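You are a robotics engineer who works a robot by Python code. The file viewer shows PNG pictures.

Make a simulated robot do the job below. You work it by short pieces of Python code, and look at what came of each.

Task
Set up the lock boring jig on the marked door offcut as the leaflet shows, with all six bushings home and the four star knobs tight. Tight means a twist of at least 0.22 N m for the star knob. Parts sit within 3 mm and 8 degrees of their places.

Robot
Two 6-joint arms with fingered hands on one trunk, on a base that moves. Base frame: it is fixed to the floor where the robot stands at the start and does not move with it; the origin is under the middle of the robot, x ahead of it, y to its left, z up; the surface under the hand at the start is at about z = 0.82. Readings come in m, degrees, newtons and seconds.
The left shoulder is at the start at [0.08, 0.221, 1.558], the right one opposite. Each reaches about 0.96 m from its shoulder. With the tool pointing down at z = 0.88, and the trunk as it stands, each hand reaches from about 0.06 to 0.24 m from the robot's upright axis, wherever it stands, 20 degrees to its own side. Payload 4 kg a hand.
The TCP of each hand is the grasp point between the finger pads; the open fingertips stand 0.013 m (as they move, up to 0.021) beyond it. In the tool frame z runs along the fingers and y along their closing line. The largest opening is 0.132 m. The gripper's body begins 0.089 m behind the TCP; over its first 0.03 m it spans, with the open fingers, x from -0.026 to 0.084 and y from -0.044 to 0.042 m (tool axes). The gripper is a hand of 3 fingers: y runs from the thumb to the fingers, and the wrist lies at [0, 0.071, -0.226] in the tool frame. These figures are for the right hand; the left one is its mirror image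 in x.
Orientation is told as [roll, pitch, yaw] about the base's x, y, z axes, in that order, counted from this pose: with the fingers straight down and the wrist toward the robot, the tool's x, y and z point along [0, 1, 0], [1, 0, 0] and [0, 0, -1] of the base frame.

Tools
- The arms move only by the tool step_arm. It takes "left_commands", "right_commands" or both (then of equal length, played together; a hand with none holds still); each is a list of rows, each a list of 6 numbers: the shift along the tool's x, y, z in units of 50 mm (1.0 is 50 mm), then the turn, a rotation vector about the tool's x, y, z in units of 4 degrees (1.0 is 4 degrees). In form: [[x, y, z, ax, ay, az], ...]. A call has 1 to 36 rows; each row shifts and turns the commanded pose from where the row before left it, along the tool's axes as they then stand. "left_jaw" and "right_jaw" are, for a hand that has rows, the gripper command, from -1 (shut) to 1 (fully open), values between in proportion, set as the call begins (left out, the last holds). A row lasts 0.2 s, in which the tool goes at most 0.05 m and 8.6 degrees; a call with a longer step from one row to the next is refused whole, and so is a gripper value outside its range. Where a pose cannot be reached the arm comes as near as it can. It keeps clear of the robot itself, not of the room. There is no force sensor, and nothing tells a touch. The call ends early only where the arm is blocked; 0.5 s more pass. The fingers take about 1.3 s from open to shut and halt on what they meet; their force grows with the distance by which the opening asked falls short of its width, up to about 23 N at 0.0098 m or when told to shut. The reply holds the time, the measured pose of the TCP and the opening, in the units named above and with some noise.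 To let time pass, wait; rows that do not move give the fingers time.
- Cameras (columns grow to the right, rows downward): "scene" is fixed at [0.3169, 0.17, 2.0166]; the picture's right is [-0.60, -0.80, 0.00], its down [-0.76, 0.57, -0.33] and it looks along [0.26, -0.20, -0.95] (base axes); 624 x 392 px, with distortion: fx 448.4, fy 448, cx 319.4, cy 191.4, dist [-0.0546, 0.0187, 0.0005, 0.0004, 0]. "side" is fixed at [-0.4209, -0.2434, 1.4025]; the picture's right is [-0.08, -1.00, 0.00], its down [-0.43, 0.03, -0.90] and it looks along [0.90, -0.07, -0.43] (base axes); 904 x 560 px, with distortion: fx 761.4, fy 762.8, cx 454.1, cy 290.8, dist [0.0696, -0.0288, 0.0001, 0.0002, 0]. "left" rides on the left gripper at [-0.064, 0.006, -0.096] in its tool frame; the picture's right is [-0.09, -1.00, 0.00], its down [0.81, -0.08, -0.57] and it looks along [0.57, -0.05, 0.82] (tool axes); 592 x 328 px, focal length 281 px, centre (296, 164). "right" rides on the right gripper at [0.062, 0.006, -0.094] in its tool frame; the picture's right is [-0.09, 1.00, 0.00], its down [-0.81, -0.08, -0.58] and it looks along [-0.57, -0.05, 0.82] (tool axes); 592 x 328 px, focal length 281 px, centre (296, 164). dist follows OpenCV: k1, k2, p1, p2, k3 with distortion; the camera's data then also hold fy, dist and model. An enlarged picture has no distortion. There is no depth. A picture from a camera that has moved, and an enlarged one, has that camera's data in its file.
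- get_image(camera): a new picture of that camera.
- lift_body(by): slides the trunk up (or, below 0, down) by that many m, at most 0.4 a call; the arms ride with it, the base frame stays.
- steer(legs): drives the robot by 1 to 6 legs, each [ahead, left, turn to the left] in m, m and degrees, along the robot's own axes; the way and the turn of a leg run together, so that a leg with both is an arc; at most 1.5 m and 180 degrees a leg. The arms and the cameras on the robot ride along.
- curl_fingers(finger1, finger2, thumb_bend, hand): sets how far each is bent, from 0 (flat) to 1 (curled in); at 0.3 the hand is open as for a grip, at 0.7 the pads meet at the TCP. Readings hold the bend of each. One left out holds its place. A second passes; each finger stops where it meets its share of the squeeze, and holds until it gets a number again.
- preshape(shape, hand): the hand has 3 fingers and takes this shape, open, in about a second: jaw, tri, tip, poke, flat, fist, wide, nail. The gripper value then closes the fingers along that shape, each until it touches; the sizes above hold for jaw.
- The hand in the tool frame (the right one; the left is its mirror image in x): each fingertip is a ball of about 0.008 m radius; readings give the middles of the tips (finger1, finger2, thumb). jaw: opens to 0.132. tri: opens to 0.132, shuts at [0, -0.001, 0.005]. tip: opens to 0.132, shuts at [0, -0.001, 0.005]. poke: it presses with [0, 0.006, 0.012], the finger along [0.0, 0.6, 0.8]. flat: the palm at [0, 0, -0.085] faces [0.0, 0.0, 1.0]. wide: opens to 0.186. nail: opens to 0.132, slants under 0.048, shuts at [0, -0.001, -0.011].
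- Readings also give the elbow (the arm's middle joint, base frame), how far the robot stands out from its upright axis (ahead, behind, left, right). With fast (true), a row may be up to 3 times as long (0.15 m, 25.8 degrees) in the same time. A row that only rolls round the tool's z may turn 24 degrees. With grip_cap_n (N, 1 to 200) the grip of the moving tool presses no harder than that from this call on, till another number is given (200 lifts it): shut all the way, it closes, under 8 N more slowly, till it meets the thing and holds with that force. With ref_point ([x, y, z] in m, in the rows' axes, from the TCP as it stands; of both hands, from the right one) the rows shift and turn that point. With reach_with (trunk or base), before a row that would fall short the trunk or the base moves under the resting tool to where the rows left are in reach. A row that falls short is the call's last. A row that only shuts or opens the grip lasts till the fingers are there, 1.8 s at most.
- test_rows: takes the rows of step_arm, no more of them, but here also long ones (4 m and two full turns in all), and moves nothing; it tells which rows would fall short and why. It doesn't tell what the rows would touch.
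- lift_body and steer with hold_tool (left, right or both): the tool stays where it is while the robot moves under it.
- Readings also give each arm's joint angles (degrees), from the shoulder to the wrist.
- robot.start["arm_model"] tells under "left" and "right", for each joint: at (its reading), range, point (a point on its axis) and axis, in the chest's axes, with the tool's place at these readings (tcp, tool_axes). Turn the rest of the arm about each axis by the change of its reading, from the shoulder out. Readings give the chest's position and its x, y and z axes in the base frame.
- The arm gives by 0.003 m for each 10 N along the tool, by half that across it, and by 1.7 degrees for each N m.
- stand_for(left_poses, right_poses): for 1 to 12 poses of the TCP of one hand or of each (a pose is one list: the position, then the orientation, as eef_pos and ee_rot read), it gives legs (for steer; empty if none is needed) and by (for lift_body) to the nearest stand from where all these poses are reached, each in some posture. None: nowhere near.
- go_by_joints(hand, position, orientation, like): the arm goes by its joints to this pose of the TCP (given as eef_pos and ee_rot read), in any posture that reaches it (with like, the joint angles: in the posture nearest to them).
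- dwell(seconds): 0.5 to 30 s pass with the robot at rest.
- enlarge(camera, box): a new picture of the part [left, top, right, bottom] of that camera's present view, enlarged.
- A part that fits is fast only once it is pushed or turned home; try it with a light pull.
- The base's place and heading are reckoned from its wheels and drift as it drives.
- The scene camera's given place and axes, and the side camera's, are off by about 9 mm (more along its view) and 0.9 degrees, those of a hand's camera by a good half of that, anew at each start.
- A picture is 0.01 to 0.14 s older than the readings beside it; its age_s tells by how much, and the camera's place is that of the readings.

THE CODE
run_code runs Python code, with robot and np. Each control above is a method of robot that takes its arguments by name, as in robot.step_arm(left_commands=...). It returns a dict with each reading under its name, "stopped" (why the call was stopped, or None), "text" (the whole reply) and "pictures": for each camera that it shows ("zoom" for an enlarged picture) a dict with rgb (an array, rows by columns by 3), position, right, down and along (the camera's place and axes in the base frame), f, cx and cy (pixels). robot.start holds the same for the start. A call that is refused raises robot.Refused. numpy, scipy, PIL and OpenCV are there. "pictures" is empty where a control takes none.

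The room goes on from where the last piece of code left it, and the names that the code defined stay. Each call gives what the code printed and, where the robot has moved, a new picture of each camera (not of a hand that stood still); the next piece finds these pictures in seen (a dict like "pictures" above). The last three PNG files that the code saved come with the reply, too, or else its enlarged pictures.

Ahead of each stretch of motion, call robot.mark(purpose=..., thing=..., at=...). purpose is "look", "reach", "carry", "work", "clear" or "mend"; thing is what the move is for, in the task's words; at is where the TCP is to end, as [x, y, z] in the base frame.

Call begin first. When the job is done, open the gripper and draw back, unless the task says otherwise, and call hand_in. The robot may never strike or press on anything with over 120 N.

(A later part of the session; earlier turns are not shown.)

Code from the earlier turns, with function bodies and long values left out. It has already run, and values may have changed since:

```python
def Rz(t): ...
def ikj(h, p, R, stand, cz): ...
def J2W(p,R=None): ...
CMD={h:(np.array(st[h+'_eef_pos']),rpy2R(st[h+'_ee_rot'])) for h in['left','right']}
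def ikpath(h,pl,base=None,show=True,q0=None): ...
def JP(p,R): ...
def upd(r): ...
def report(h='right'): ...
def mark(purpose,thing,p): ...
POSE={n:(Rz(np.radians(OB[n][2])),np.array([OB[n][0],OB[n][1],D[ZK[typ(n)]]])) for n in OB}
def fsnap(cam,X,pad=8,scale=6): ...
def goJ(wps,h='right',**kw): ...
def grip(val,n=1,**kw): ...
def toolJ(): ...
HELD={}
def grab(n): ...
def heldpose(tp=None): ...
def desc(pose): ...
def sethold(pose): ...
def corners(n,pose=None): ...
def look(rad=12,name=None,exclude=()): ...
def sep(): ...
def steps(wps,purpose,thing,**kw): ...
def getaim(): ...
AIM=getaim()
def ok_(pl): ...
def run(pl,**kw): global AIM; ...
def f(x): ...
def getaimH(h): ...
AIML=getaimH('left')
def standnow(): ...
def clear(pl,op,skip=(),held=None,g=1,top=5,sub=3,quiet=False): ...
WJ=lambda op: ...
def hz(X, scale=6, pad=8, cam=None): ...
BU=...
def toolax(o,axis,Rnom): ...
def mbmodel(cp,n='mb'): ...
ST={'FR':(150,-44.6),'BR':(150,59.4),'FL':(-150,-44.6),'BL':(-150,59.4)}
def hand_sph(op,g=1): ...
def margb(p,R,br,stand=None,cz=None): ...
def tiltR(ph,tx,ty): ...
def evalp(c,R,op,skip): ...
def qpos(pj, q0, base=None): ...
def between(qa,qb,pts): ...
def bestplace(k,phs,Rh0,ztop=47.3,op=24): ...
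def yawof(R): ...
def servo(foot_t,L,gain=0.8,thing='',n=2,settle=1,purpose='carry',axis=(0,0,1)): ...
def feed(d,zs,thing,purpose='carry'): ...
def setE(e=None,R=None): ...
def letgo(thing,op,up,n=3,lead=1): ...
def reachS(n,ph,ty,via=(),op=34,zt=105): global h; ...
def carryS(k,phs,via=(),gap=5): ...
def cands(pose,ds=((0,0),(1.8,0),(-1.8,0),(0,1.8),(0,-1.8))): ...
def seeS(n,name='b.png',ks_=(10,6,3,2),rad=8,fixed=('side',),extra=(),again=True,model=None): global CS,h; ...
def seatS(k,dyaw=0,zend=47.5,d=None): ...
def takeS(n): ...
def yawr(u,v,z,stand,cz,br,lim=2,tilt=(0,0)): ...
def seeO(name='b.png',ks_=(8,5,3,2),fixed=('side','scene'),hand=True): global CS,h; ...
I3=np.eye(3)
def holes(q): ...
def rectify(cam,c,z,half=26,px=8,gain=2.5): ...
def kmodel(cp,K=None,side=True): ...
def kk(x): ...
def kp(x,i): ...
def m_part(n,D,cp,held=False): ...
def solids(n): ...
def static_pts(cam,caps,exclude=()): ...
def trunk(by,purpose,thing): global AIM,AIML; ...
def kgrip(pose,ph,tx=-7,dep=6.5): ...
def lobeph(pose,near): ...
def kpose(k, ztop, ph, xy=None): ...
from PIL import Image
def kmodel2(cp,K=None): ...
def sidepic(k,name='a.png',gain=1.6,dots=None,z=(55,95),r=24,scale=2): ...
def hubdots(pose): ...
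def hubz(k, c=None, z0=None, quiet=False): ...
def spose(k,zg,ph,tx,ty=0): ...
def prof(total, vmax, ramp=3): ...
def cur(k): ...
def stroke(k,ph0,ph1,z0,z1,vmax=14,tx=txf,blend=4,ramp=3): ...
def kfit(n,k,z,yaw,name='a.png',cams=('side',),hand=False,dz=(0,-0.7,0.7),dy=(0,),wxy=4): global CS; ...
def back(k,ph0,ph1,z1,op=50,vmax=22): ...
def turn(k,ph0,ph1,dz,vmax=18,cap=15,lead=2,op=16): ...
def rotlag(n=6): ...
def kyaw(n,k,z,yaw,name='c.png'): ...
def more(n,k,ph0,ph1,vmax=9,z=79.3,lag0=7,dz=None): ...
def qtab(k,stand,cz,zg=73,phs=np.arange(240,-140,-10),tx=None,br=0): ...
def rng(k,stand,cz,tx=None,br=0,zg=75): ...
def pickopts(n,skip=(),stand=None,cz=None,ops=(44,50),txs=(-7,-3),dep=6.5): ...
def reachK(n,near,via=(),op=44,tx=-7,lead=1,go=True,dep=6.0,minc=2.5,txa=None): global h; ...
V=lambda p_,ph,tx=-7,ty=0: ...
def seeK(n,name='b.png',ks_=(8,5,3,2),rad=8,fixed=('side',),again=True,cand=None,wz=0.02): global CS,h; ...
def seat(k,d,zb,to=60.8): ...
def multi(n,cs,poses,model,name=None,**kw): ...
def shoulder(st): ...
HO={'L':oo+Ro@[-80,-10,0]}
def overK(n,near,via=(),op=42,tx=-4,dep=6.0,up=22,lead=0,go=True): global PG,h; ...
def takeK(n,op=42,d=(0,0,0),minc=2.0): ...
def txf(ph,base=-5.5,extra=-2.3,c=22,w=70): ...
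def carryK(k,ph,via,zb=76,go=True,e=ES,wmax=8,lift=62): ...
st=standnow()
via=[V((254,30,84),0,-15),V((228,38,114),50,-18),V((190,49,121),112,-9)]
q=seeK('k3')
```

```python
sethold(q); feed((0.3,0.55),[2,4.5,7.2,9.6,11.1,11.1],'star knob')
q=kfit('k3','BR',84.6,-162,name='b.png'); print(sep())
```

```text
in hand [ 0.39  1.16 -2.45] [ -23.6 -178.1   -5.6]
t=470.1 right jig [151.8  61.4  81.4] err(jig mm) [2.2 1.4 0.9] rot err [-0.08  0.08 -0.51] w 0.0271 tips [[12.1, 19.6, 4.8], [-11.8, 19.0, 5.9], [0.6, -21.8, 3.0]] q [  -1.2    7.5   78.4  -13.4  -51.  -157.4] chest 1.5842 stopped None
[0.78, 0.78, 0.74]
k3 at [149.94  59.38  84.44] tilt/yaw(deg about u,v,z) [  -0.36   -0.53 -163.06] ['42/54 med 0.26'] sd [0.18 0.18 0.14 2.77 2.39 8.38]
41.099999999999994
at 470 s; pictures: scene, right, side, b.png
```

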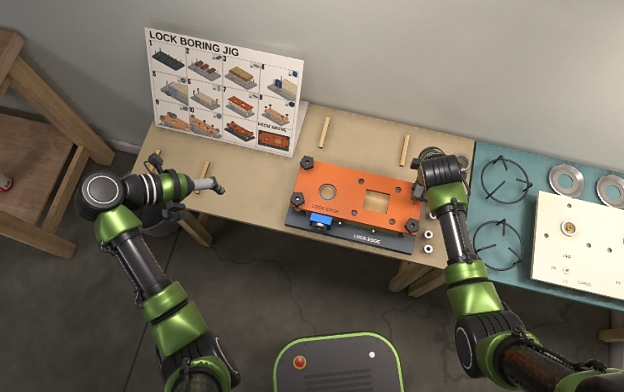

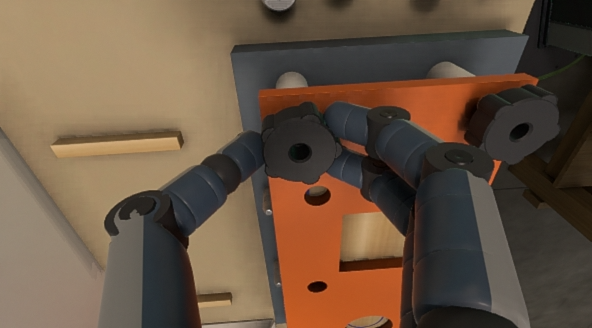

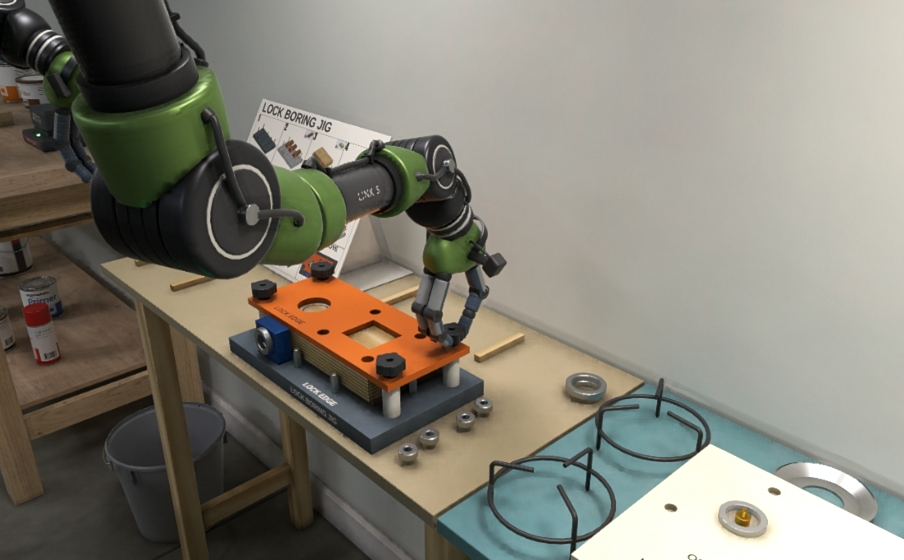

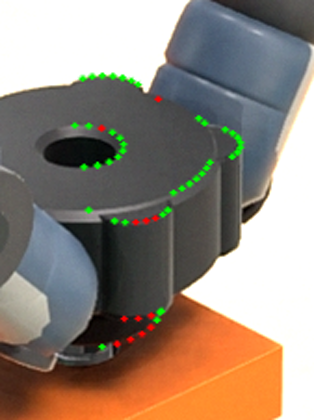

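```python
HELD.clear(); ES=(-2.3,1.2,-0.4); setE(ES); g,ph=cur('BR'); print(g,ph)
W=stroke('BR',183,-105,g[2],g[2]-1.0,vmax=15,tx=txf,blend=6); pl=[JP(*a) for a in W]; ikpath('right',pl); clear(pl,50,skip=('k3',),top=6)
r=steps(W,'work','star knob',fast=True)
q=kfit('k3','BR',83.5,-105+90,name='a.png',dy=(-3,4)); zt=q[1][2]; y=kyaw('k3','BR',zt,-105+90+0); print('lag',y-(-105+90))
```

```text
[150.9718  60.3678  75.3275] -177.0
right 22 rows; q min [  -5.    8.   54.  -35. -111. -151.] max [  6.  25.  77.  34. -52. 110.] step 16.0 unreach 0
clear [('o', (5.2, 11.0, [0, -34, 4])), ('w', (16.0, 16.0, [0, -34, 4])), ('stud1', (22.3, 0.0, [-12, 33, 5])), ('S2', (24.8, 11.3, [0, -34, 4])), ('k2', (26.8, 12.7, [0, -49, -29])), ('pins', (36.8, 14.0, [0, -34, 4]))]
t=475.0 right jig [148.8  58.1  80.2] err(jig mm) [ 0.2 -1.2  0.9] rot err [-0.41  0.41 -0.41] w 0.0278 tips [[12.0, 20.7, 4.9], [-12.3, 20.0, 5.3], [0.2, -21.2, 3.1]] q [  6.   12.5  71.9  32.6 -69.9 110.9] chest 1.585 stopped None
[0.66, 0.66, 0.66, 0.66, 0.63, 0.63]
k3 at [149.86  59.33  83.61] tilt/yaw(deg about u,v,z) [  0.07   0.19 -17.24] ['25/35 med 0.47'] sd [0.19 0.17 0.16 3.23 3.84 9.51]
knob yaw -18.9 lag -3.9 score 0.77 [151.5  61.5  83.9]
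lag -3.911070027415551
at 475 s; pictures: scene, right, side, a.png, c.png
```

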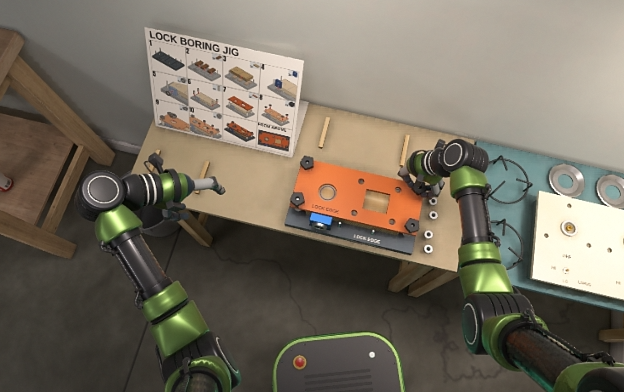

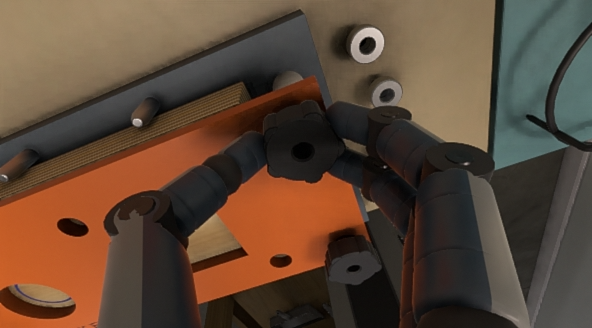

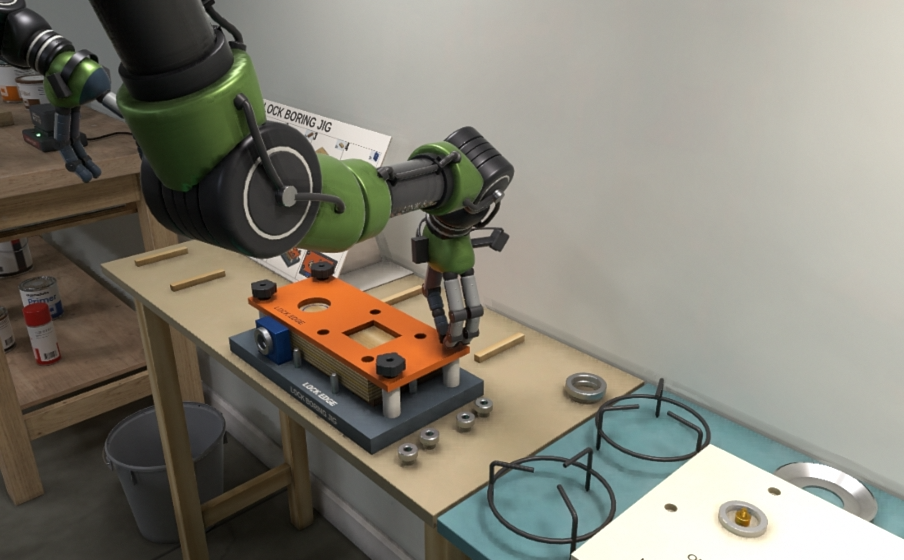

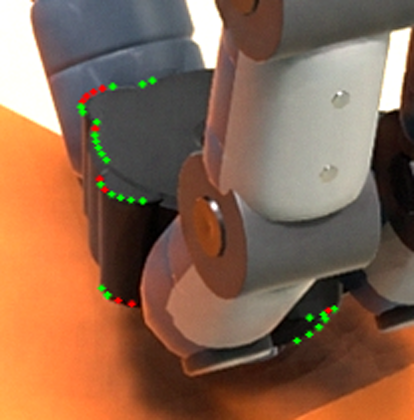

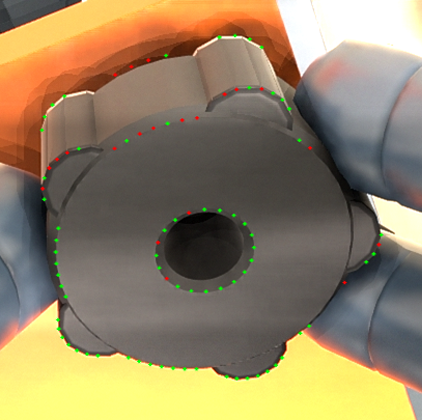

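```python
zt=83.5; ZS=[]; yk=-17
for i in range(4):
    back('BR',-105,182,zt-6.8)
    turn('BR',182,-106,1.3,vmax=18) if False else turn('BR',182,-105,1.3,vmax=18)
    q=kfit('k3','BR',zt-1.0,yk,name='a.png',dy=(0,6)); ZS.append(round(float(q[1][2]),2)); yk=np.degrees(np.arctan2(q[0][1,0],q[0][0,0])); assert abs(q[1][2]-(zt-1.0))<0.5 and abs(yk+12)<14; zt-=1.0
y=kyaw('k3','BR',zt,-105+90+3); print('lag',y-(-105+90),ZS)
```

```text
t=479.8 right jig [152.5  58.7  81.6] err(jig mm) [ 2.9 -2.  -0. ] rot err [-0.09 -0.   -0.56] w 0.0495 tips [[12.2, 32.8, 4.7], [-12.8, 33.8, 4.9], [-0.1, -34.7, 3.7]] q [  -1.     8.7   77.2  -12.8  -53.5 -157.1] chest 1.5841 stopped None
t=485.0 right jig [150.7  60.   80.8] err(jig mm) [2.  0.6 0.5] rot err [-0.36  0.19 -0.6 ] w 0.0278 tips [[12.6, 21.1, 4.0], [-12.7, 20.3, 3.9], [-0.5, -21.4, 3.7]] q [  5.9  12.5  72.1  32.3 -69.9 111.1] chest 1.5846 stopped None
[0.71, 0.66, 0.63, 0.63, 0.61, 0.61]
k3 at [149.84  59.29  82.79] tilt/yaw(deg about u,v,z) [  0.76   0.24 -17.24] ['27/38 med 0.36'] sd [ 0.19  0.17  0.15  3.04  3.43 10.04]
t=489.8 right jig [152.6  59.7  81.1] err(jig mm) [ 3.1 -0.9  0.5] rot err [-0.18 -0.11 -0.56] w 0.0494 tips [[12.2, 33.2, 6.0], [-12.3, 33.0, 5.3], [-0.6, -34.2, 4.0]] q [  -0.9    8.8   77.1  -12.8  -53.4 -157.1] chest 1.584 stopped None
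t=495.1 right jig [150.2  58.9  80.3] err(jig mm) [ 1.6 -0.4  1. ] rot err [-0.16  0.55 -0.49] w 0.0272 tips [[11.5, 19.8, 4.9], [-11.4, 19.5, 5.3], [0.6, -21.8, 2.1]] q [  6.1  12.4  72.   32.6 -69.7 110.6] chest 1.5843 stopped None
[0.78, 0.78, 0.75, 0.7, 0.67, 0.54]
k3 at [149.91  59.35  81.85] tilt/yaw(deg about u,v,z) [  1.53   0.16 -14.43] ['28/36 med 0.50'] sd [0.19 0.17 0.16 3.42 2.89 7.87]
t=499.9 right jig [152.2  60.3  78.7] err(jig mm) [ 2.6 -0.4 -0.9] rot err [-0.08 -0.2  -0.05] w 0.0511 tips [[12.8, 33.0, 5.0], [-11.1, 33.0, 5.3], [0.1, -34.5, 3.9]] q [  -0.9    9.    76.4  -12.6  -52.9 -157.5] chest 1.5847 stopped None
t=505.1 right jig [150.2  58.8  78.5] err(jig mm) [ 1.6 -0.5  0.2] rot err [-0.47  0.53 -0.62] w 0.0285 tips [[11.6, 20.1, 3.5], [-11.9, 19.5, 4.5], [0.2, -21.7, 2.7]] q [  6.1  12.8  71.2  32.8 -69.6 110.7] chest 1.5841 stopped None
[0.76, 0.68, 0.68, 0.51, 0.5, 0.47]
k3 at [149.9   59.44  80.51] tilt/yaw(deg about u,v,z) [-0.03  0.   -7.08] ['27/37 med 0.51'] sd [ 0.19  0.18  0.16  3.24  3.1  10.83]
t=510.1 right jig [153.2  58.6  77.5] err(jig mm) [ 3.6 -2.  -1.1] rot err [-0.08 -0.1  -0.26] w 0.0498 tips [[10.9, 33.6, 4.9], [-11.8, 32.8, 6.4], [-0.2, -34.5, 3.9]] q [  -0.7    8.9   76.5  -12.4  -52.9 -157.7] chest 1.584 stopped None
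t=515.3 right jig [151.   60.1  78.5] err(jig mm) [2.4 0.8 1.2] rot err [-0.31  0.38 -0.5 ] w 0.028 tips [[11.8, 19.4, 4.4], [-12.2, 20.8, 5.5], [-0.1, -20.6, 2.7]] q [  6.1  12.7  71.4  32.7 -69.5 110.5] chest 1.5843 stopped None
[0.91, 0.88, 0.88, 0.85, 0.85, 0.79]
k3 at [149.91  59.38  79.53] tilt/yaw(deg about u,v,z) [-0.05  0.01 -4.8 ] ['27/32 med 0.26'] sd [ 0.19  0.18  0.15  3.16  2.9  10.45]
knob yaw -8.3 lag 3.7 score 0.79 [152.1  60.9  81.3]
lag 6.668286330879596 [82.79, 81.85, 80.51, 79.53]
at 515 s; pictures: scene, right, side, a.png, c.png
```

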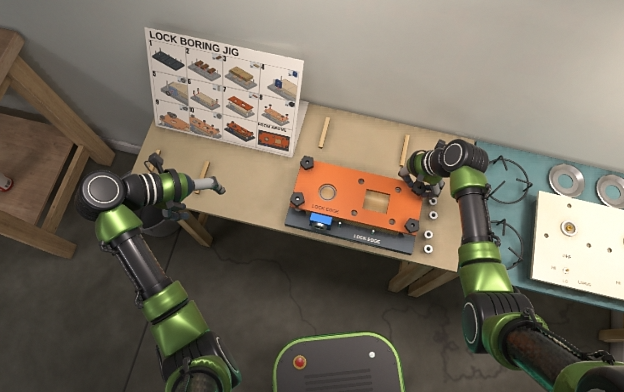

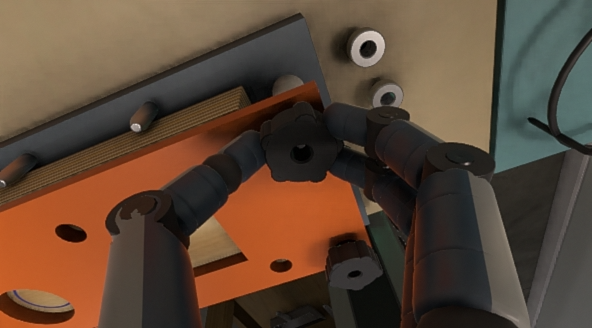

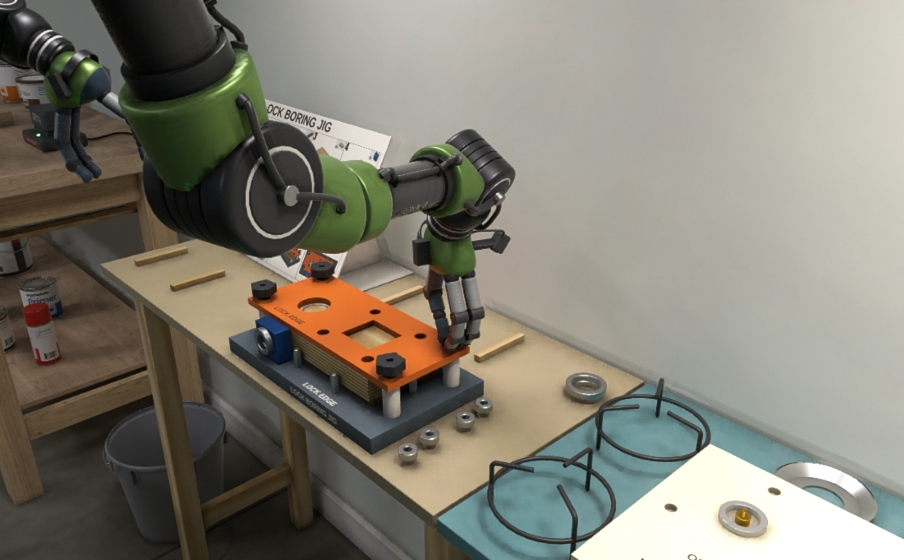

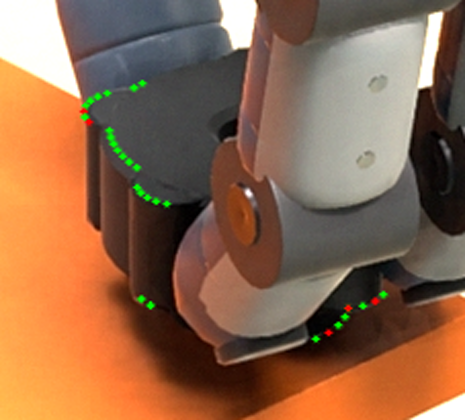

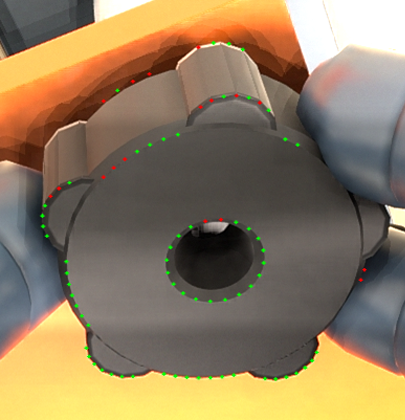

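```python
back('BR',-105,-29,zt-6.6,vmax=20)
turn('BR',-29,-137,0.3,vmax=10,cap=200,op=10)
y2=kyaw('k3','BR',79.3,-137+90+9); print('lag',y2-(-47))
```

```text
t=518.2 right jig [152.4  57.6  76.6] err(jig mm) [ 2.8 -0.4 -1.2] rot err [-0.18 -0.01 -0.18] w 0.0508 tips [[12.0, 32.9, 4.9], [-11.9, 32.1, 4.4], [-0.1, -34.2, 3.6]] q [   4.4   22.4   57.4   22.9 -104.    44.4] chest 1.5848 stopped None
t=522.5 right jig [151.9  60.4  77.1] err(jig mm) [ 3.1  0.4 -0.4] rot err [0.02 0.29 0.32] w 0.0261 tips [[11.9, 19.0, 4.7], [-12.1, 19.9, 4.5], [0.3, -21.3, 2.9]] q [  3.7   9.4  75.6  19.4 -55.2 144.7] chest 1.5847 stopped None
knob yaw -35.3 lag 2.7 score 0.75 [151.9  60.1  78.5]
lag 11.748235942164975
at 522 s; pictures: scene, right, side, c.png
```

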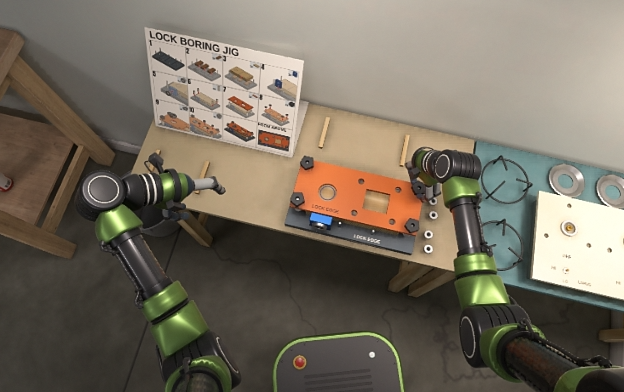

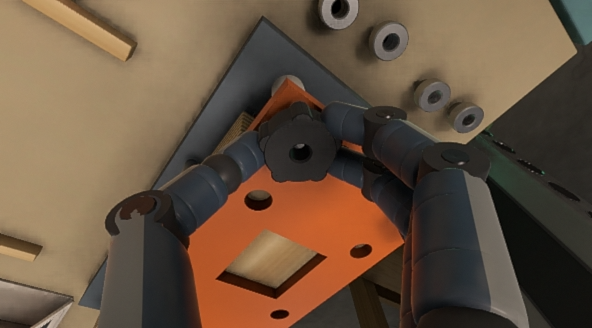

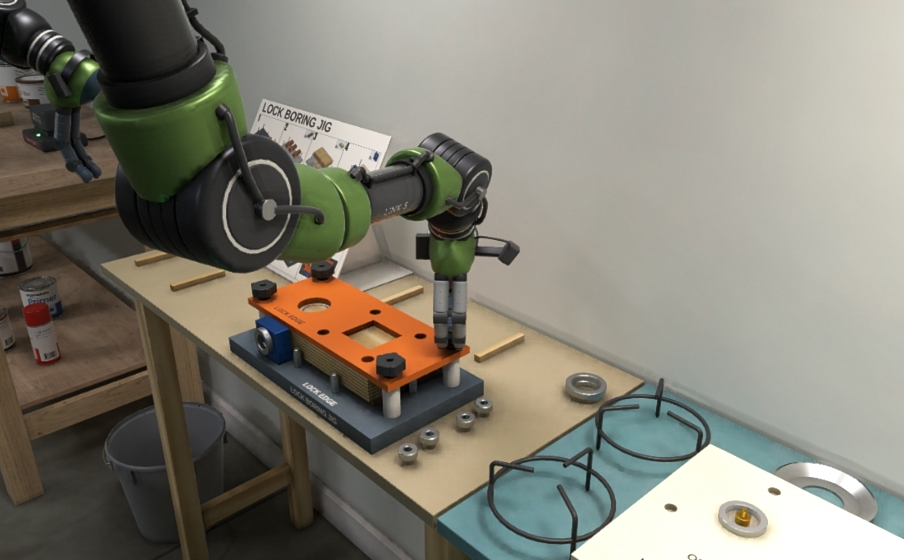

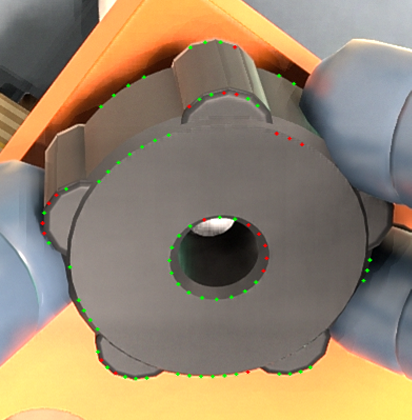

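```python
y3=more('k3','BR',-137,-147,vmax=5,lag0=13); print(y2-y3)
st=standnow()
for cz in(1.584,1.56,1.54,1.52,1.50,1.47):
    PH=(-240,-210,-180,-150,-120,-90,-60); mg=lambda p,tx=-4:[round(margb(p,tiltR(ph,tx,0),0,st,cz)) for ph in PH]
    print(cz,'lb',mg((270,200,-2)),'L',mg(HO['L']+[0,0,12]),'Lhi',mg(HO['L']+[0,0,50]))
    print('   s',[mg(HO[k]+[0,0,45])[3:6] for k in('s1','s2','s3','s4')],'b',[mg(POSE[k][1])[3:6] for k in('b1','b2','b3','b4')])
print(BU)
```

```text
t=523.5 right jig [152.   60.4  77.1] err(jig mm) [ 3.1  0.2 -0.4] rot err [0.23 0.03 0.74] w 0.0261 tips [[11.9, 19.0, 4.7], [-11.8, 18.9, 5.3], [0.3, -21.3, 2.9]] q [  2.7   8.8  76.4  12.7 -52.3 157.4] chest 1.5847 stopped None
knob yaw -44.7 lag -0.7 score 0.74 [151.   59.9  79.5]
lag behind the hand 12.3
9.42145136643785
1.584 lb [-99, -99, -99, -99, -99, -99, -99] L [5, 13, 18, 14, 17, 18, 13] Lhi [13, 19, 23, 12, 15, 23, 19]
   s [[6, 19, 31], [-2, 25, 22], [-7, 20, 23], [0, 30, 28]] b [[12, 14, 18], [18, 20, 25], [25, 23, 20], [20, 18, 14]]
1.56 lb [-99, -99, -99, -99, -99, -99, -99] L [11, 17, 21, 12, 16, 21, 17] Lhi [17, 22, 25, 11, 14, 25, 21]
   s [[5, 18, 30], [-3, 26, 25], [-7, 20, 23], [0, 32, 30]] b [[10, 13, 17], [16, 19, 23], [23, 26, 23], [23, 22, 18]]
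1.54 lb [-99, -99, -2, -99, -99, -99, -99] L [14, 20, 24, 11, 14, 23, 19] Lhi [16, 24, 27, 10, 13, 27, 24]
   s [[5, 17, 30], [-3, 25, 27], [-7, 20, 23], [0, 32, 31]] b [[9, 12, 16], [15, 18, 22], [21, 27, 26], [22, 24, 21]]
1.52 lb [-99, 6, -3, 7, -99, -99, -99] L [17, 22, 26, 10, 14, 25, 22] Lhi [13, 26, 29, 9, 12, 29, 25]
   s [[4, 16, 30], [-3, 24, 29], [-7, 20, 23], [-1, 32, 29]] b [[9, 11, 15], [15, 17, 21], [20, 26, 28], [20, 27, 24]]
1.5 lb [3, 11, -3, 12, 6, -99, -99] L [16, 24, 28, 10, 13, 27, 24] Lhi [10, 25, 31, 9, 11, 30, 24]
   s [[4, 15, 31], [-3, 23, 30], [-7, 20, 23], [-1, 33, 26]] b [[8, 11, 15], [14, 17, 21], [19, 25, 30], [19, 29, 26]]
1.47 lb [11, 16, -4, 17, 12, 2, -99] L [11, 26, 30, 9, 12, 30, 25] Lhi [6, 21, 33, 8, 10, 33, 20]
   s [[3, 14, 29], [-4, 21, 30], [-7, 21, 21], [-1, 31, 22]] b [[7, 10, 14], [14, 16, 20], [17, 25, 26], [17, 31, 28]]
{'mb': {'R': 20, 'ri': 12, 'H': 8, 'rb': 15, 'L': 29, 'ch': 0.8}, 'lb': {'R': 28, 'ri': 20, 'H': 10, 'rb': 24, 'L': 20, 'ch': 0.8}, 'b': {'R': 12, 'ri': 5.0, 'H': 10, 'rb': 8, 'L': 20, 'ch': 0.8}}
at 524 s; pictures: scene, right, side, c.png
```

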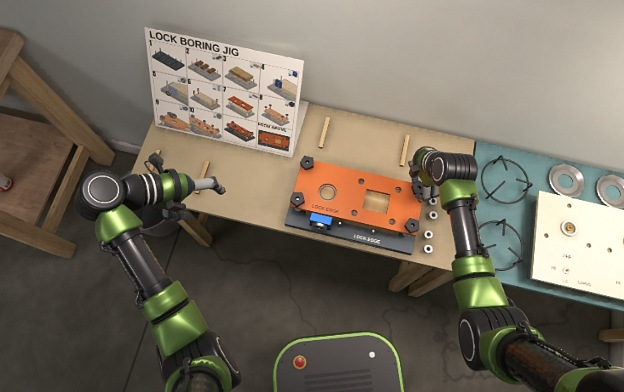

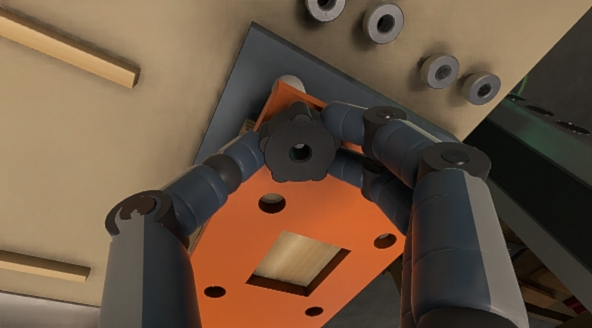

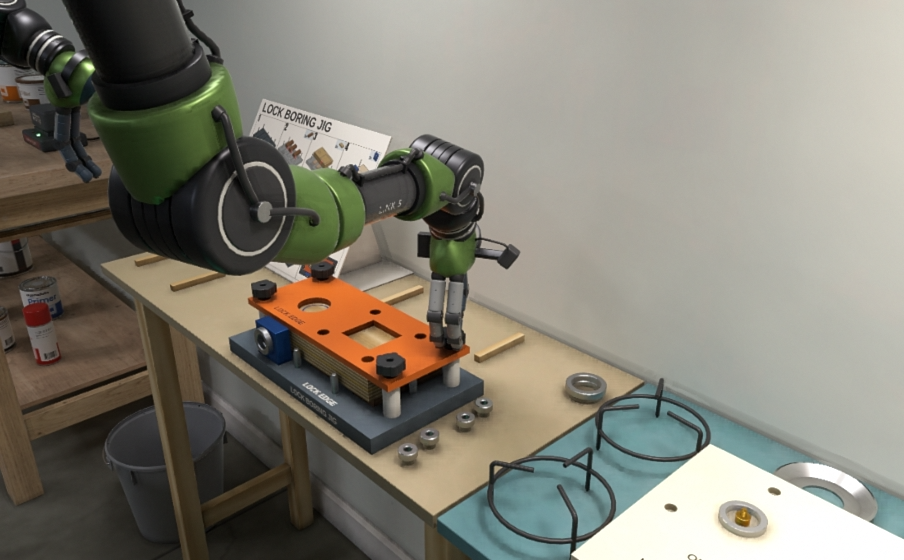

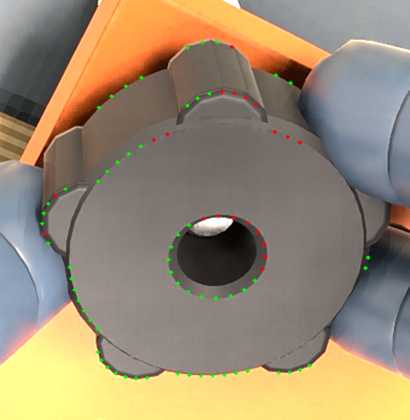

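```python
POSE['k3']=(Rz(np.radians(-43)),np.r_[ST['BR'],79.25]); HELD.clear(); E0=(-2.0,1.0,-0.4); setE()
for ph in(-125,-135,-142,-150):
    R=tiltR(ph,0,0); pg=POSE['lb'][1]+[0,0,1.1]
    print(ph,[round(margb(pg,R,0,st,cz)) for cz in(1.5,1.484,1.47)],'L',[round(margb(HO['L']+[0,0,z],R,0,st,1.584)) for z in(11,50)],clear([JP(pg+[0,0,30],R),JP(pg,R)],72,skip=('table',),top=3,quiet=True))
Image.fromarray(np.zeros((8,8,3),np.uint8)).save('a.png')
```

```text
-125 [9, 12, 15] L [11, 9] [('pot1', (-5.7, 1.0, [12, 53, -43])), ('table', (7.6, 1.0, [12, 44, 5])), ('lb', (9.0, 1.0, [0, -45, 4]))]
-135 [12, 14, 16] L [-6, -6] [('pot1', (-2.6, 1.0, [12, 53, -43])), ('table', (7.6, 1.0, [12, 44, 5])), ('lb', (9.0, 1.0, [0, -45, 4]))]
-142 [13, 16, 18] L [2, 1] [('pot1', (1.1, 1.0, [12, 53, -43])), ('table', (7.6, 1.0, [12, 44, 5])), ('lb', (9.0, 1.0, [0, -45, 4]))]
-150 [14, 17, 19] L [16, 13] [('pot1', (6.4, 1.0, [12, 53, -43])), ('table', (7.6, 1.0, [12, 44, 5])), ('lb', (9.0, 1.0, [0, -45, 4]))]
at 524 s; pictures: a.png
```

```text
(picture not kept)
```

```python
Rg=tiltR(-152,0,0); pg=POSE['lb'][1]+[0,0,1.1]-Rg@np.array([0.4,1.0,0]); print(ikj('right',pg,Rg,st,1.484)[0][0])
p,R=toolJ(); pl=[JP(p,R)]+goJ([(p+[0,0,30],R),(pg+[0,0,126],Rg)],ease=1.5); ikpath('right',pl); clear(pl[2:],68); ok_(pl)
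clear([JP(pg+[0,0,126],Rg),JP(pg,Rg)],68)
mark('reach','large bushing',JP(pg,Rg)[0]); run(pl,right_jaw=WJ(68))
def trunk(by,purpose,thing):
    global AIM,AIML
    p,R=toolJ(); mark(purpose,thing,J2W(p+[0,0,by*1000])); r=robot.lift_body(by=by); upd(r); AIM=getaim(); AIML=getaimH('left'); CMD['left']=AIML; setE(); report()
trunk(-0.10,'reach','large bushing')
h=look(rad=20,name='a.png')
```

```text
[ 19.1555  27.545   51.58    25.3373 -45.5862 139.172 ]
right 8 rows; q min [  2.   9.  58.  12. -57. 142.] max [ 19.  26.  79.  23. -50. 159.] step 6.0 unreach 0
clear [('wall', (25.5, 5.0, [0, -60, -46])), ('k3', (25.6, 0.0, [-12, 42, 5])), ('stud1', (42.3, 0.0, [-12, 42, 5])), ('o', (44.8, 0.0, [-12, 42, 5])), ('S2', (57.8, 0.0, [-12, 42, 5]))]
clear [('lb', (6.6, 1.0, [12, 42, 5])), ('table', (7.6, 1.0, [12, 42, 5])), ('pot1', (9.0, 1.0, [12, 52, -43])), ('wall', (25.5, 1.0, [0, -60, -46])), ('b4', (93.8, 1.0, [-12, 51, -17]))]
t=527.5 right jig [271.7 199.9 122.7] err(jig mm) [ 2.4 -0.8 -0.7] rot err [-0.36  0.04 -0.17] w 0.0683 tips [[12.4, 41.6, 5.0], [-11.9, 41.9, 4.3], [0.1, -42.8, 3.5]] q [ 19.5  26.1  58.6  23.4 -50.9 142.2] chest 1.5847 stopped None
t=529.2 right jig [270.4 202.2  24.7] err(jig mm) [-0.1  0.7  1.8] rot err [-0.29  0.03 -0.2 ] w 0.0683 tips [[12.4, 41.6, 5.0], [-11.9, 41.9, 4.3], [0.1, -42.8, 3.5]] q [ 19.4  26.1  58.6  23.4 -50.8 142.2] chest 1.4846 stopped None
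loccam n 106 inl 82 med 0.29 sd [0.44 0.48 0.21 2.96 2.97 1.32]
tool (vision) [269.52 200.28  24.24] y-heading -151.91 z [-0.0004  0.0004 -1.    ] E [-2.93 -0.23  0.93] [ 0.21 -0.07  0.41]
at 529 s; pictures: scene, right, left, side, a.png
```

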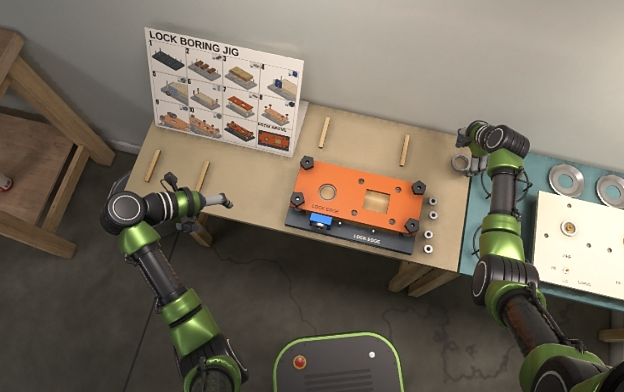

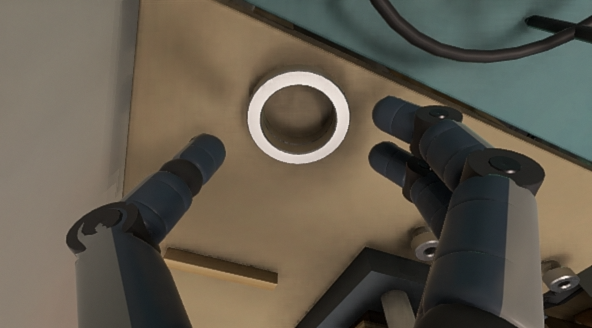

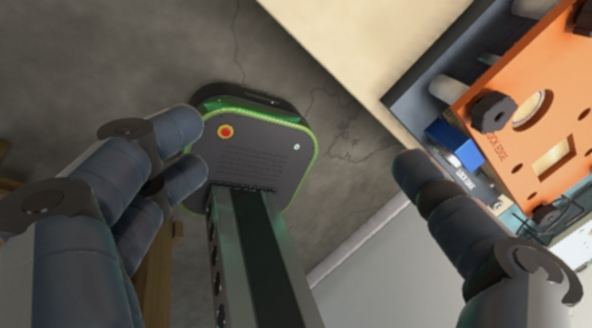

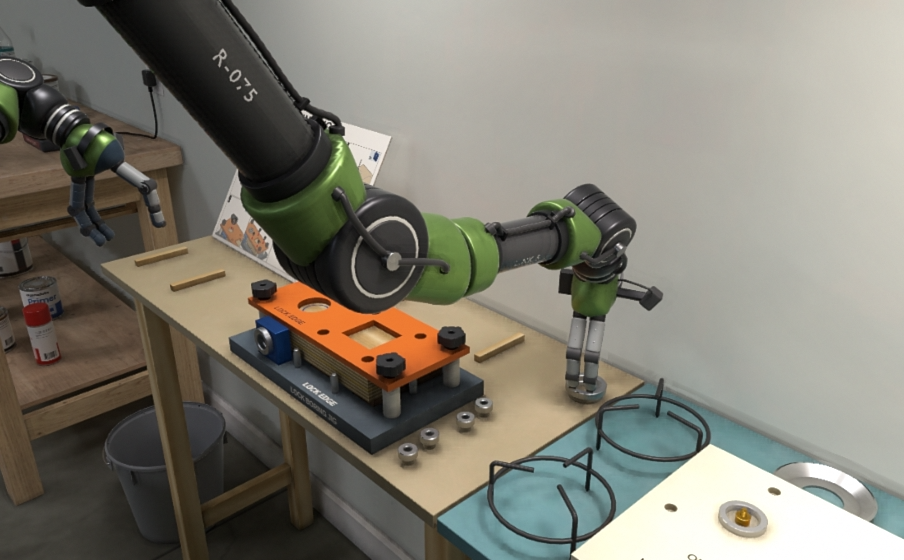

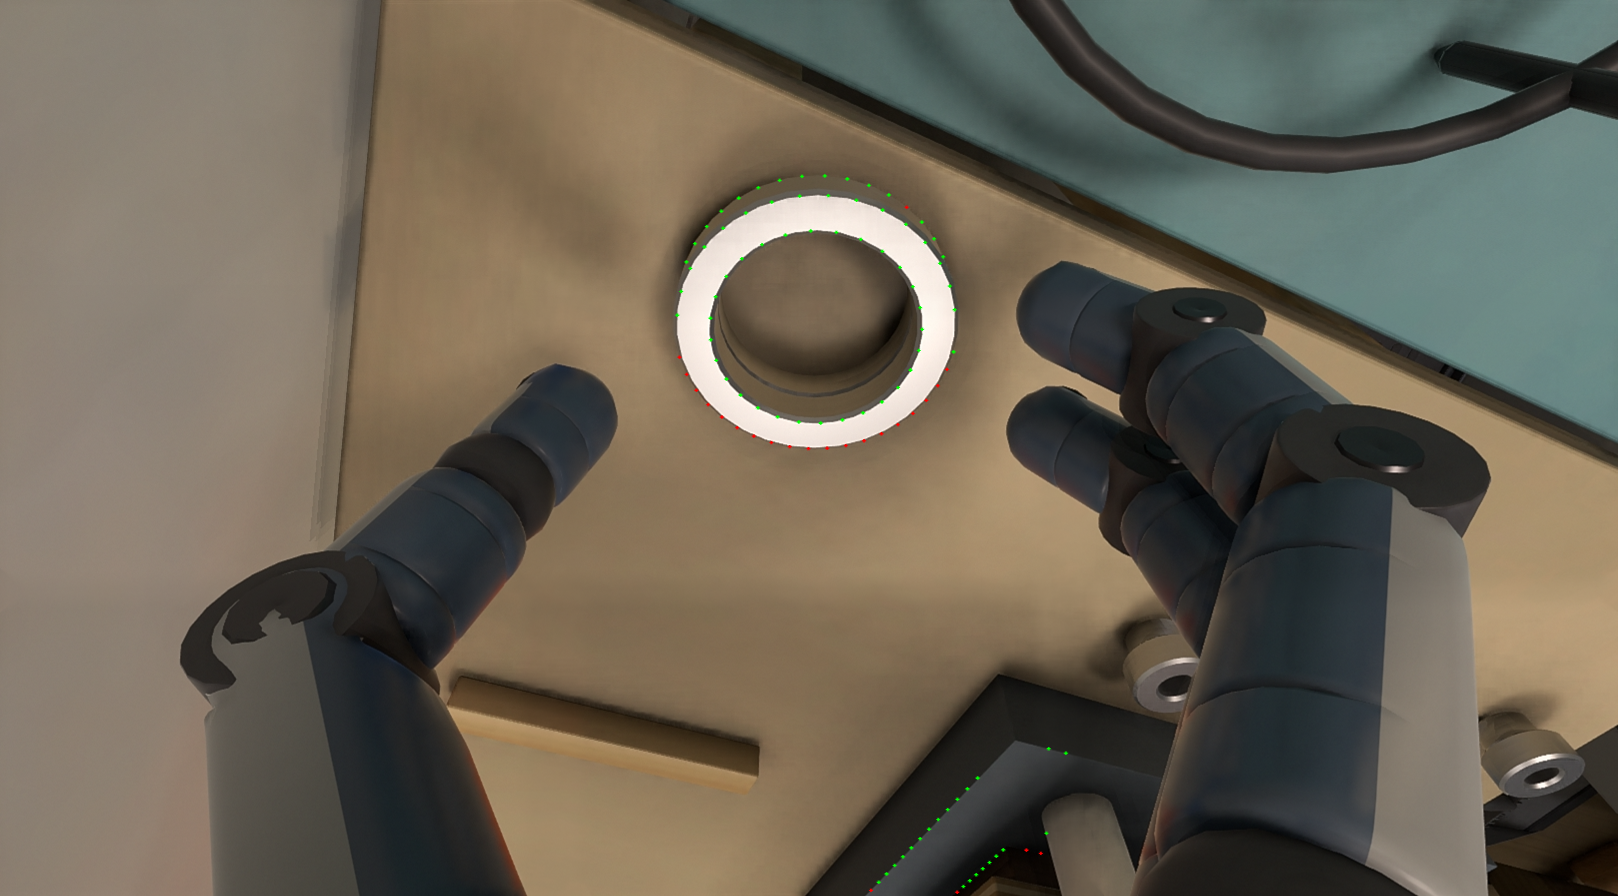

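```python
p,R=toolJ(); print(pg); tg=pg+[0,-0.9,-0.3]
steps([(p+(tg-p)*f,Rg) for f in(0.25,0.6,0.88,1,1)],'reach','large bushing'); grip(WJ(42),1,grip_cap_n=15); print(sep())
lbm=lambda cp:mbmodel(cp,'lb')
h=look(rad=8,name='a.png')
q=seeS('lb',again=False,model=lbm); POSE['lb']=q; grab('lb'); print(HELD['t'].round(2))
```

```text
[269.2982 200.6943  -2.6615]
t=530.4 right jig [272.5 200.3  -4.3] err(jig mm) [ 3.2  0.5 -1.4] rot err [-0.41  0.12 -0.17] w 0.0683 tips [[12.4, 41.6, 5.0], [-11.9, 41.9, 4.3], [0.1, -42.8, 3.5]] q [ 19.4  27.7  51.1  25.6 -45.6 139. ] chest 1.4846 stopped None
t=531.6 right jig [272.4 200.4  -4.6] err(jig mm) [ 3.1  0.6 -1.7] rot err [-0.36  0.04 -0.17] w 0.0485 tips [[12.0, 33.1, 4.5], [-12.0, 32.6, 5.3], [0.2, -31.2, 2.9]] q [ 19.4  27.7  51.1  25.6 -45.6 139. ] chest 1.4846 stopped None
64.05
loccam n 105 inl 89 med 0.3 sd [0.14 0.05 0.18 0.39 1.36 0.27]
tool (vision) [268.81 200.79  -4.47] y-heading -151.59 z [ 0.0021 -0.0064 -1.    ] E [-3.42  0.77 -0.57] [-0.15 -0.18  0.82]
[0.56, 0.55, 0.52, 0.36, 0.33]
lb at [270.1  199.96  -3.88] tilt/yaw(deg about u,v,z) [1.13 0.66 0.  ] ['53/90 med 0.43', '18/36 med 0.79'] sd [0.03 0.02 0.05 1.94 1.83 0.2 ]
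bottom [269.87 200.35 -23.88]
[ 0.74  1.35 -0.58]
at 532 s; pictures: scene, right, side, a.png, b.png
```

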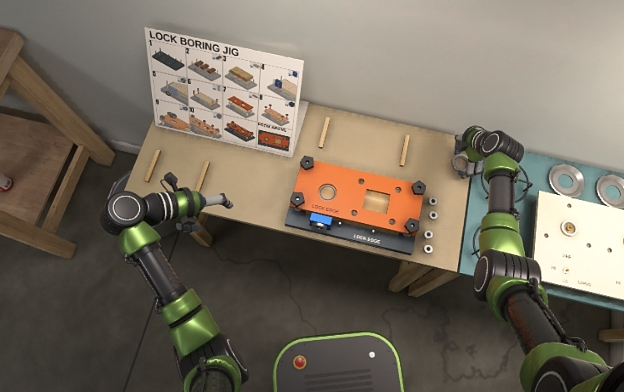

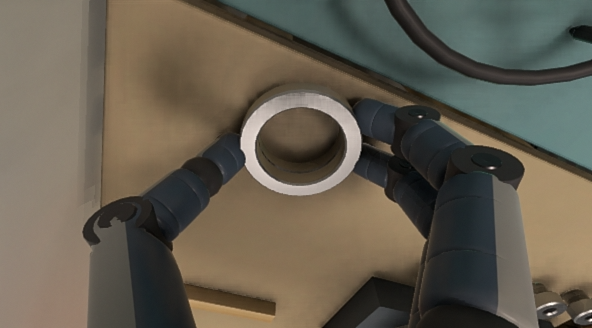

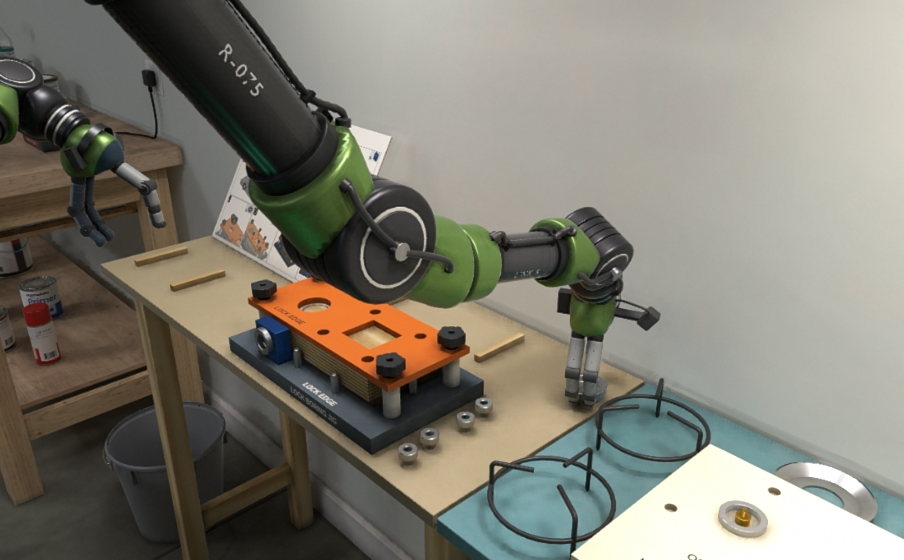

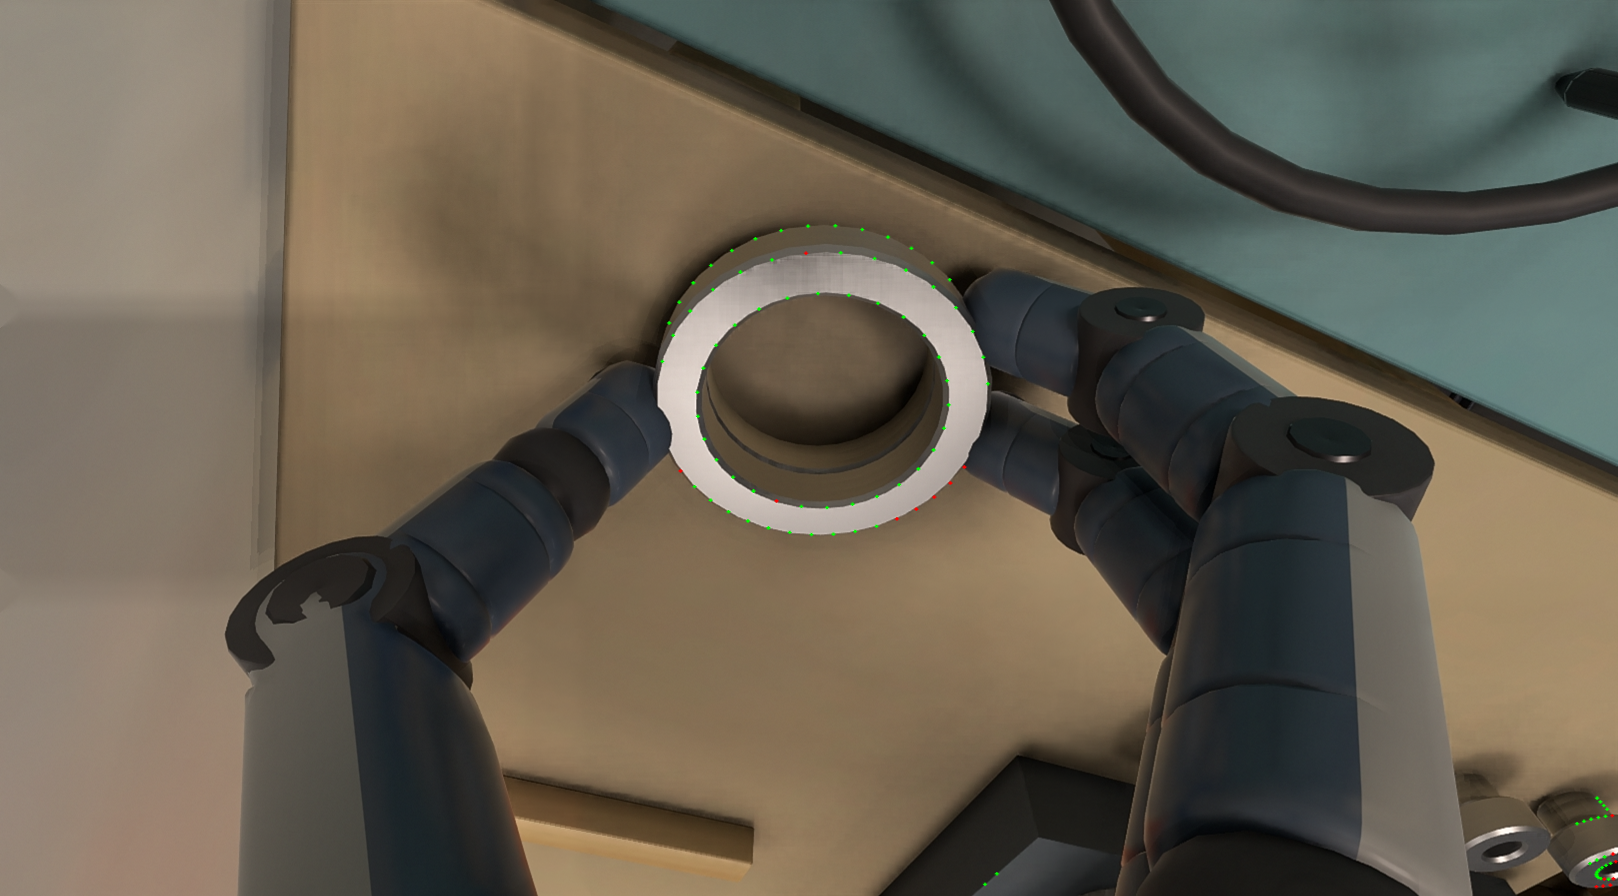

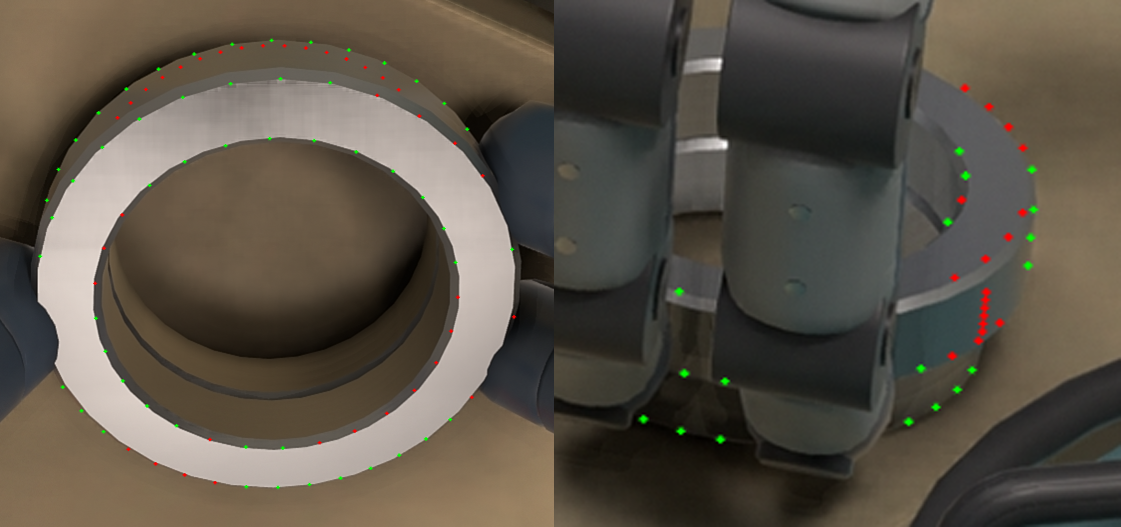

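```python
st=standnow()
for ph in(-120,-105,-90,-80,-70,-60,-45,-30):
    R=tiltR(ph,0,0); pt=HO['L']+[0,0,14]
    print(ph,[round(margb(pt+[0,0,z],R,0,st,1.584)) for z in(0,40)],clear([JP(pt+[0,0,30],R),JP(pt,R)],64,skip=('o','lb','w'),top=2,quiet=True))
Image.fromarray(np.zeros((8,8,3),np.uint8)).save('a.png')
```

```text
-120 [20, 17] [('k1', (18.9, 1.0, [0, -50, -22])), ('bl', (27.3, 1.0, [-12, 40, 5]))]
-105 [21, 25] [('k1', (26.3, 1.0, [0, -50, -22])), ('pins', (30.3, 1.0, [0, -41, 4]))]
-90 [19, 24] [('k4', (19.3, 1.0, [0, -48, -14])), ('pins', (30.9, 1.0, [0, -41, 4]))]
-80 [17, 22] [('k4', (12.8, 1.0, [0, -48, -14])), ('stud2', (30.4, 1.0, [0, -46, -9]))]
-70 [15, 21] [('k4', (8.1, 1.0, [0, -48, -14])), ('stud2', (26.0, 1.0, [0, -46, -9]))]
-60 [12, 19] [('k4', (6.2, 1.0, [0, -48, -14])), ('stud2', (24.2, 1.0, [0, -48, -14]))]
-45 [7, 15] [('k4', (9.2, 1.0, [0, -48, -14])), ('stud2', (27.0, 1.0, [0, -46, -9]))]
-30 [-99, 11] [('k4', (17.8, 1.0, [0, -48, -14])), ('bl', (23.0, 1.0, [0, -41, 4]))]
at 532 s; pictures: a.png
```

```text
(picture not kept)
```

```python
def seeB(n,name='b.png',again=True,fixed=('side',),ks_=(8,5,3,2),wt=0.02,rad=8):
    global h,CS
    if again: h=look(rad=rad,exclude=(n,))
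    CS=[hz(corners(n),scale=4 if n=='lb' else 6,pad=6,cam=h)]+[fsnap(c,corners(n),pad=10,scale=6) for c in fixed]
    q=multi(n,CS,cands(POSE[n],((0,0),(1.0,0),(-1.0,0),(0,1.0),(0,-1.0))),lambda cp:mbmodel(cp,n),name,ks_=ks_,w=(0.2,0.2,0.2,wt,wt,5)); print('bottom',(q[1]-20*q[0][:,2]).round(2)); return q
POSE['lb']=(I3,np.array([270.05,200.05,-3.8])); grab('lb')
trunk(0.10,'carry','large bushing'); print(sep())
E0=(-2.2,1.0,-0.4); setE(); p,R=toolJ()
pe,Re=toolax(HO['L']+[0,0,26],(0,0,1),tiltR(-80,0,0))
pl=goJ([V((150,135,116),-128,0),V((-30,25,108),-88,0),(pe+[0,0,14],Re),(pe,Re)],ease=2.0); pl+=[pl[-1]]; ikpath('right',pl); a=clear(pl,50,held='lb'); assert a[0][1][0]>4; ok_(pl)
mark('carry','large bushing',pl[-1][0]); run(pl); POSE['lb']=heldpose()
q=seeB('lb'); print(HO['L'])
```

```text
t=533.3 right jig [272.1 198.8  95.2] err(jig mm) [ 1.7 -2.4 -0.5] rot err [-0.32  0.15 -0.11] w 0.0481 tips [[12.0, 33.1, 4.5], [-12.0, 32.6, 5.3], [0.2, -31.2, 2.9]] q [ 19.5  27.7  51.   25.6 -45.6 138.9] chest 1.584 stopped None
64.05
right 14 rows; q min [-19.  18.  52.  26. -67. 104.] max [ 18.  27.  69.  39. -46. 138.] step 5.0 unreach 0
clear [('o', (6.0, 13.0, 'held')), ('w', (16.0, 12.0, 'held')), ('k4', (19.1, 13.0, [0, -40, -9])), ('k3', (23.9, 4.7, [-12, 33, 5])), ('wall', (33.2, 0.0, [0, -57, -45]))]
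t=536.8 right jig [-79.4  -5.2  83.6] err(jig mm) [ 2.  -1.7  1. ] rot err [-0.26  0.14 -0.67] w 0.046 tips [[12.0, 33.1, 4.5], [-12.2, 29.2, 5.2], [-0.7, -32.6, 4.3]] q [-18.5  22.3  57.6  38.9 -64.7 105.5] chest 1.5836 stopped None
loccam n 157 inl 110 med 0.38 sd [0.09 0.08 0.04 0.53 0.43 0.28]
tool (vision) [-80.04  -6.49  83.7 ] y-heading -79.97 z [-0.0015 -0.0104 -0.9999] E [-0.83 -2.    0.73] [-0.47  0.39  0.39]
[0.19, 0.19, 0.19, 0.17, 0.16]
lb at [-79.63  -5.27  84.31] tilt/yaw(deg about u,v,z) [-3.03 -0.99 71.58] ['15/89 med 0.45', '16/64 med 0.80'] sd [0.05 0.03 0.06 2.46 3.67 0.2 ]
bottom [-78.79  -5.89  64.34]
[-80.3169  -2.5521  57.239 ]
at 537 s; pictures: scene, right, left, side, b.png
```

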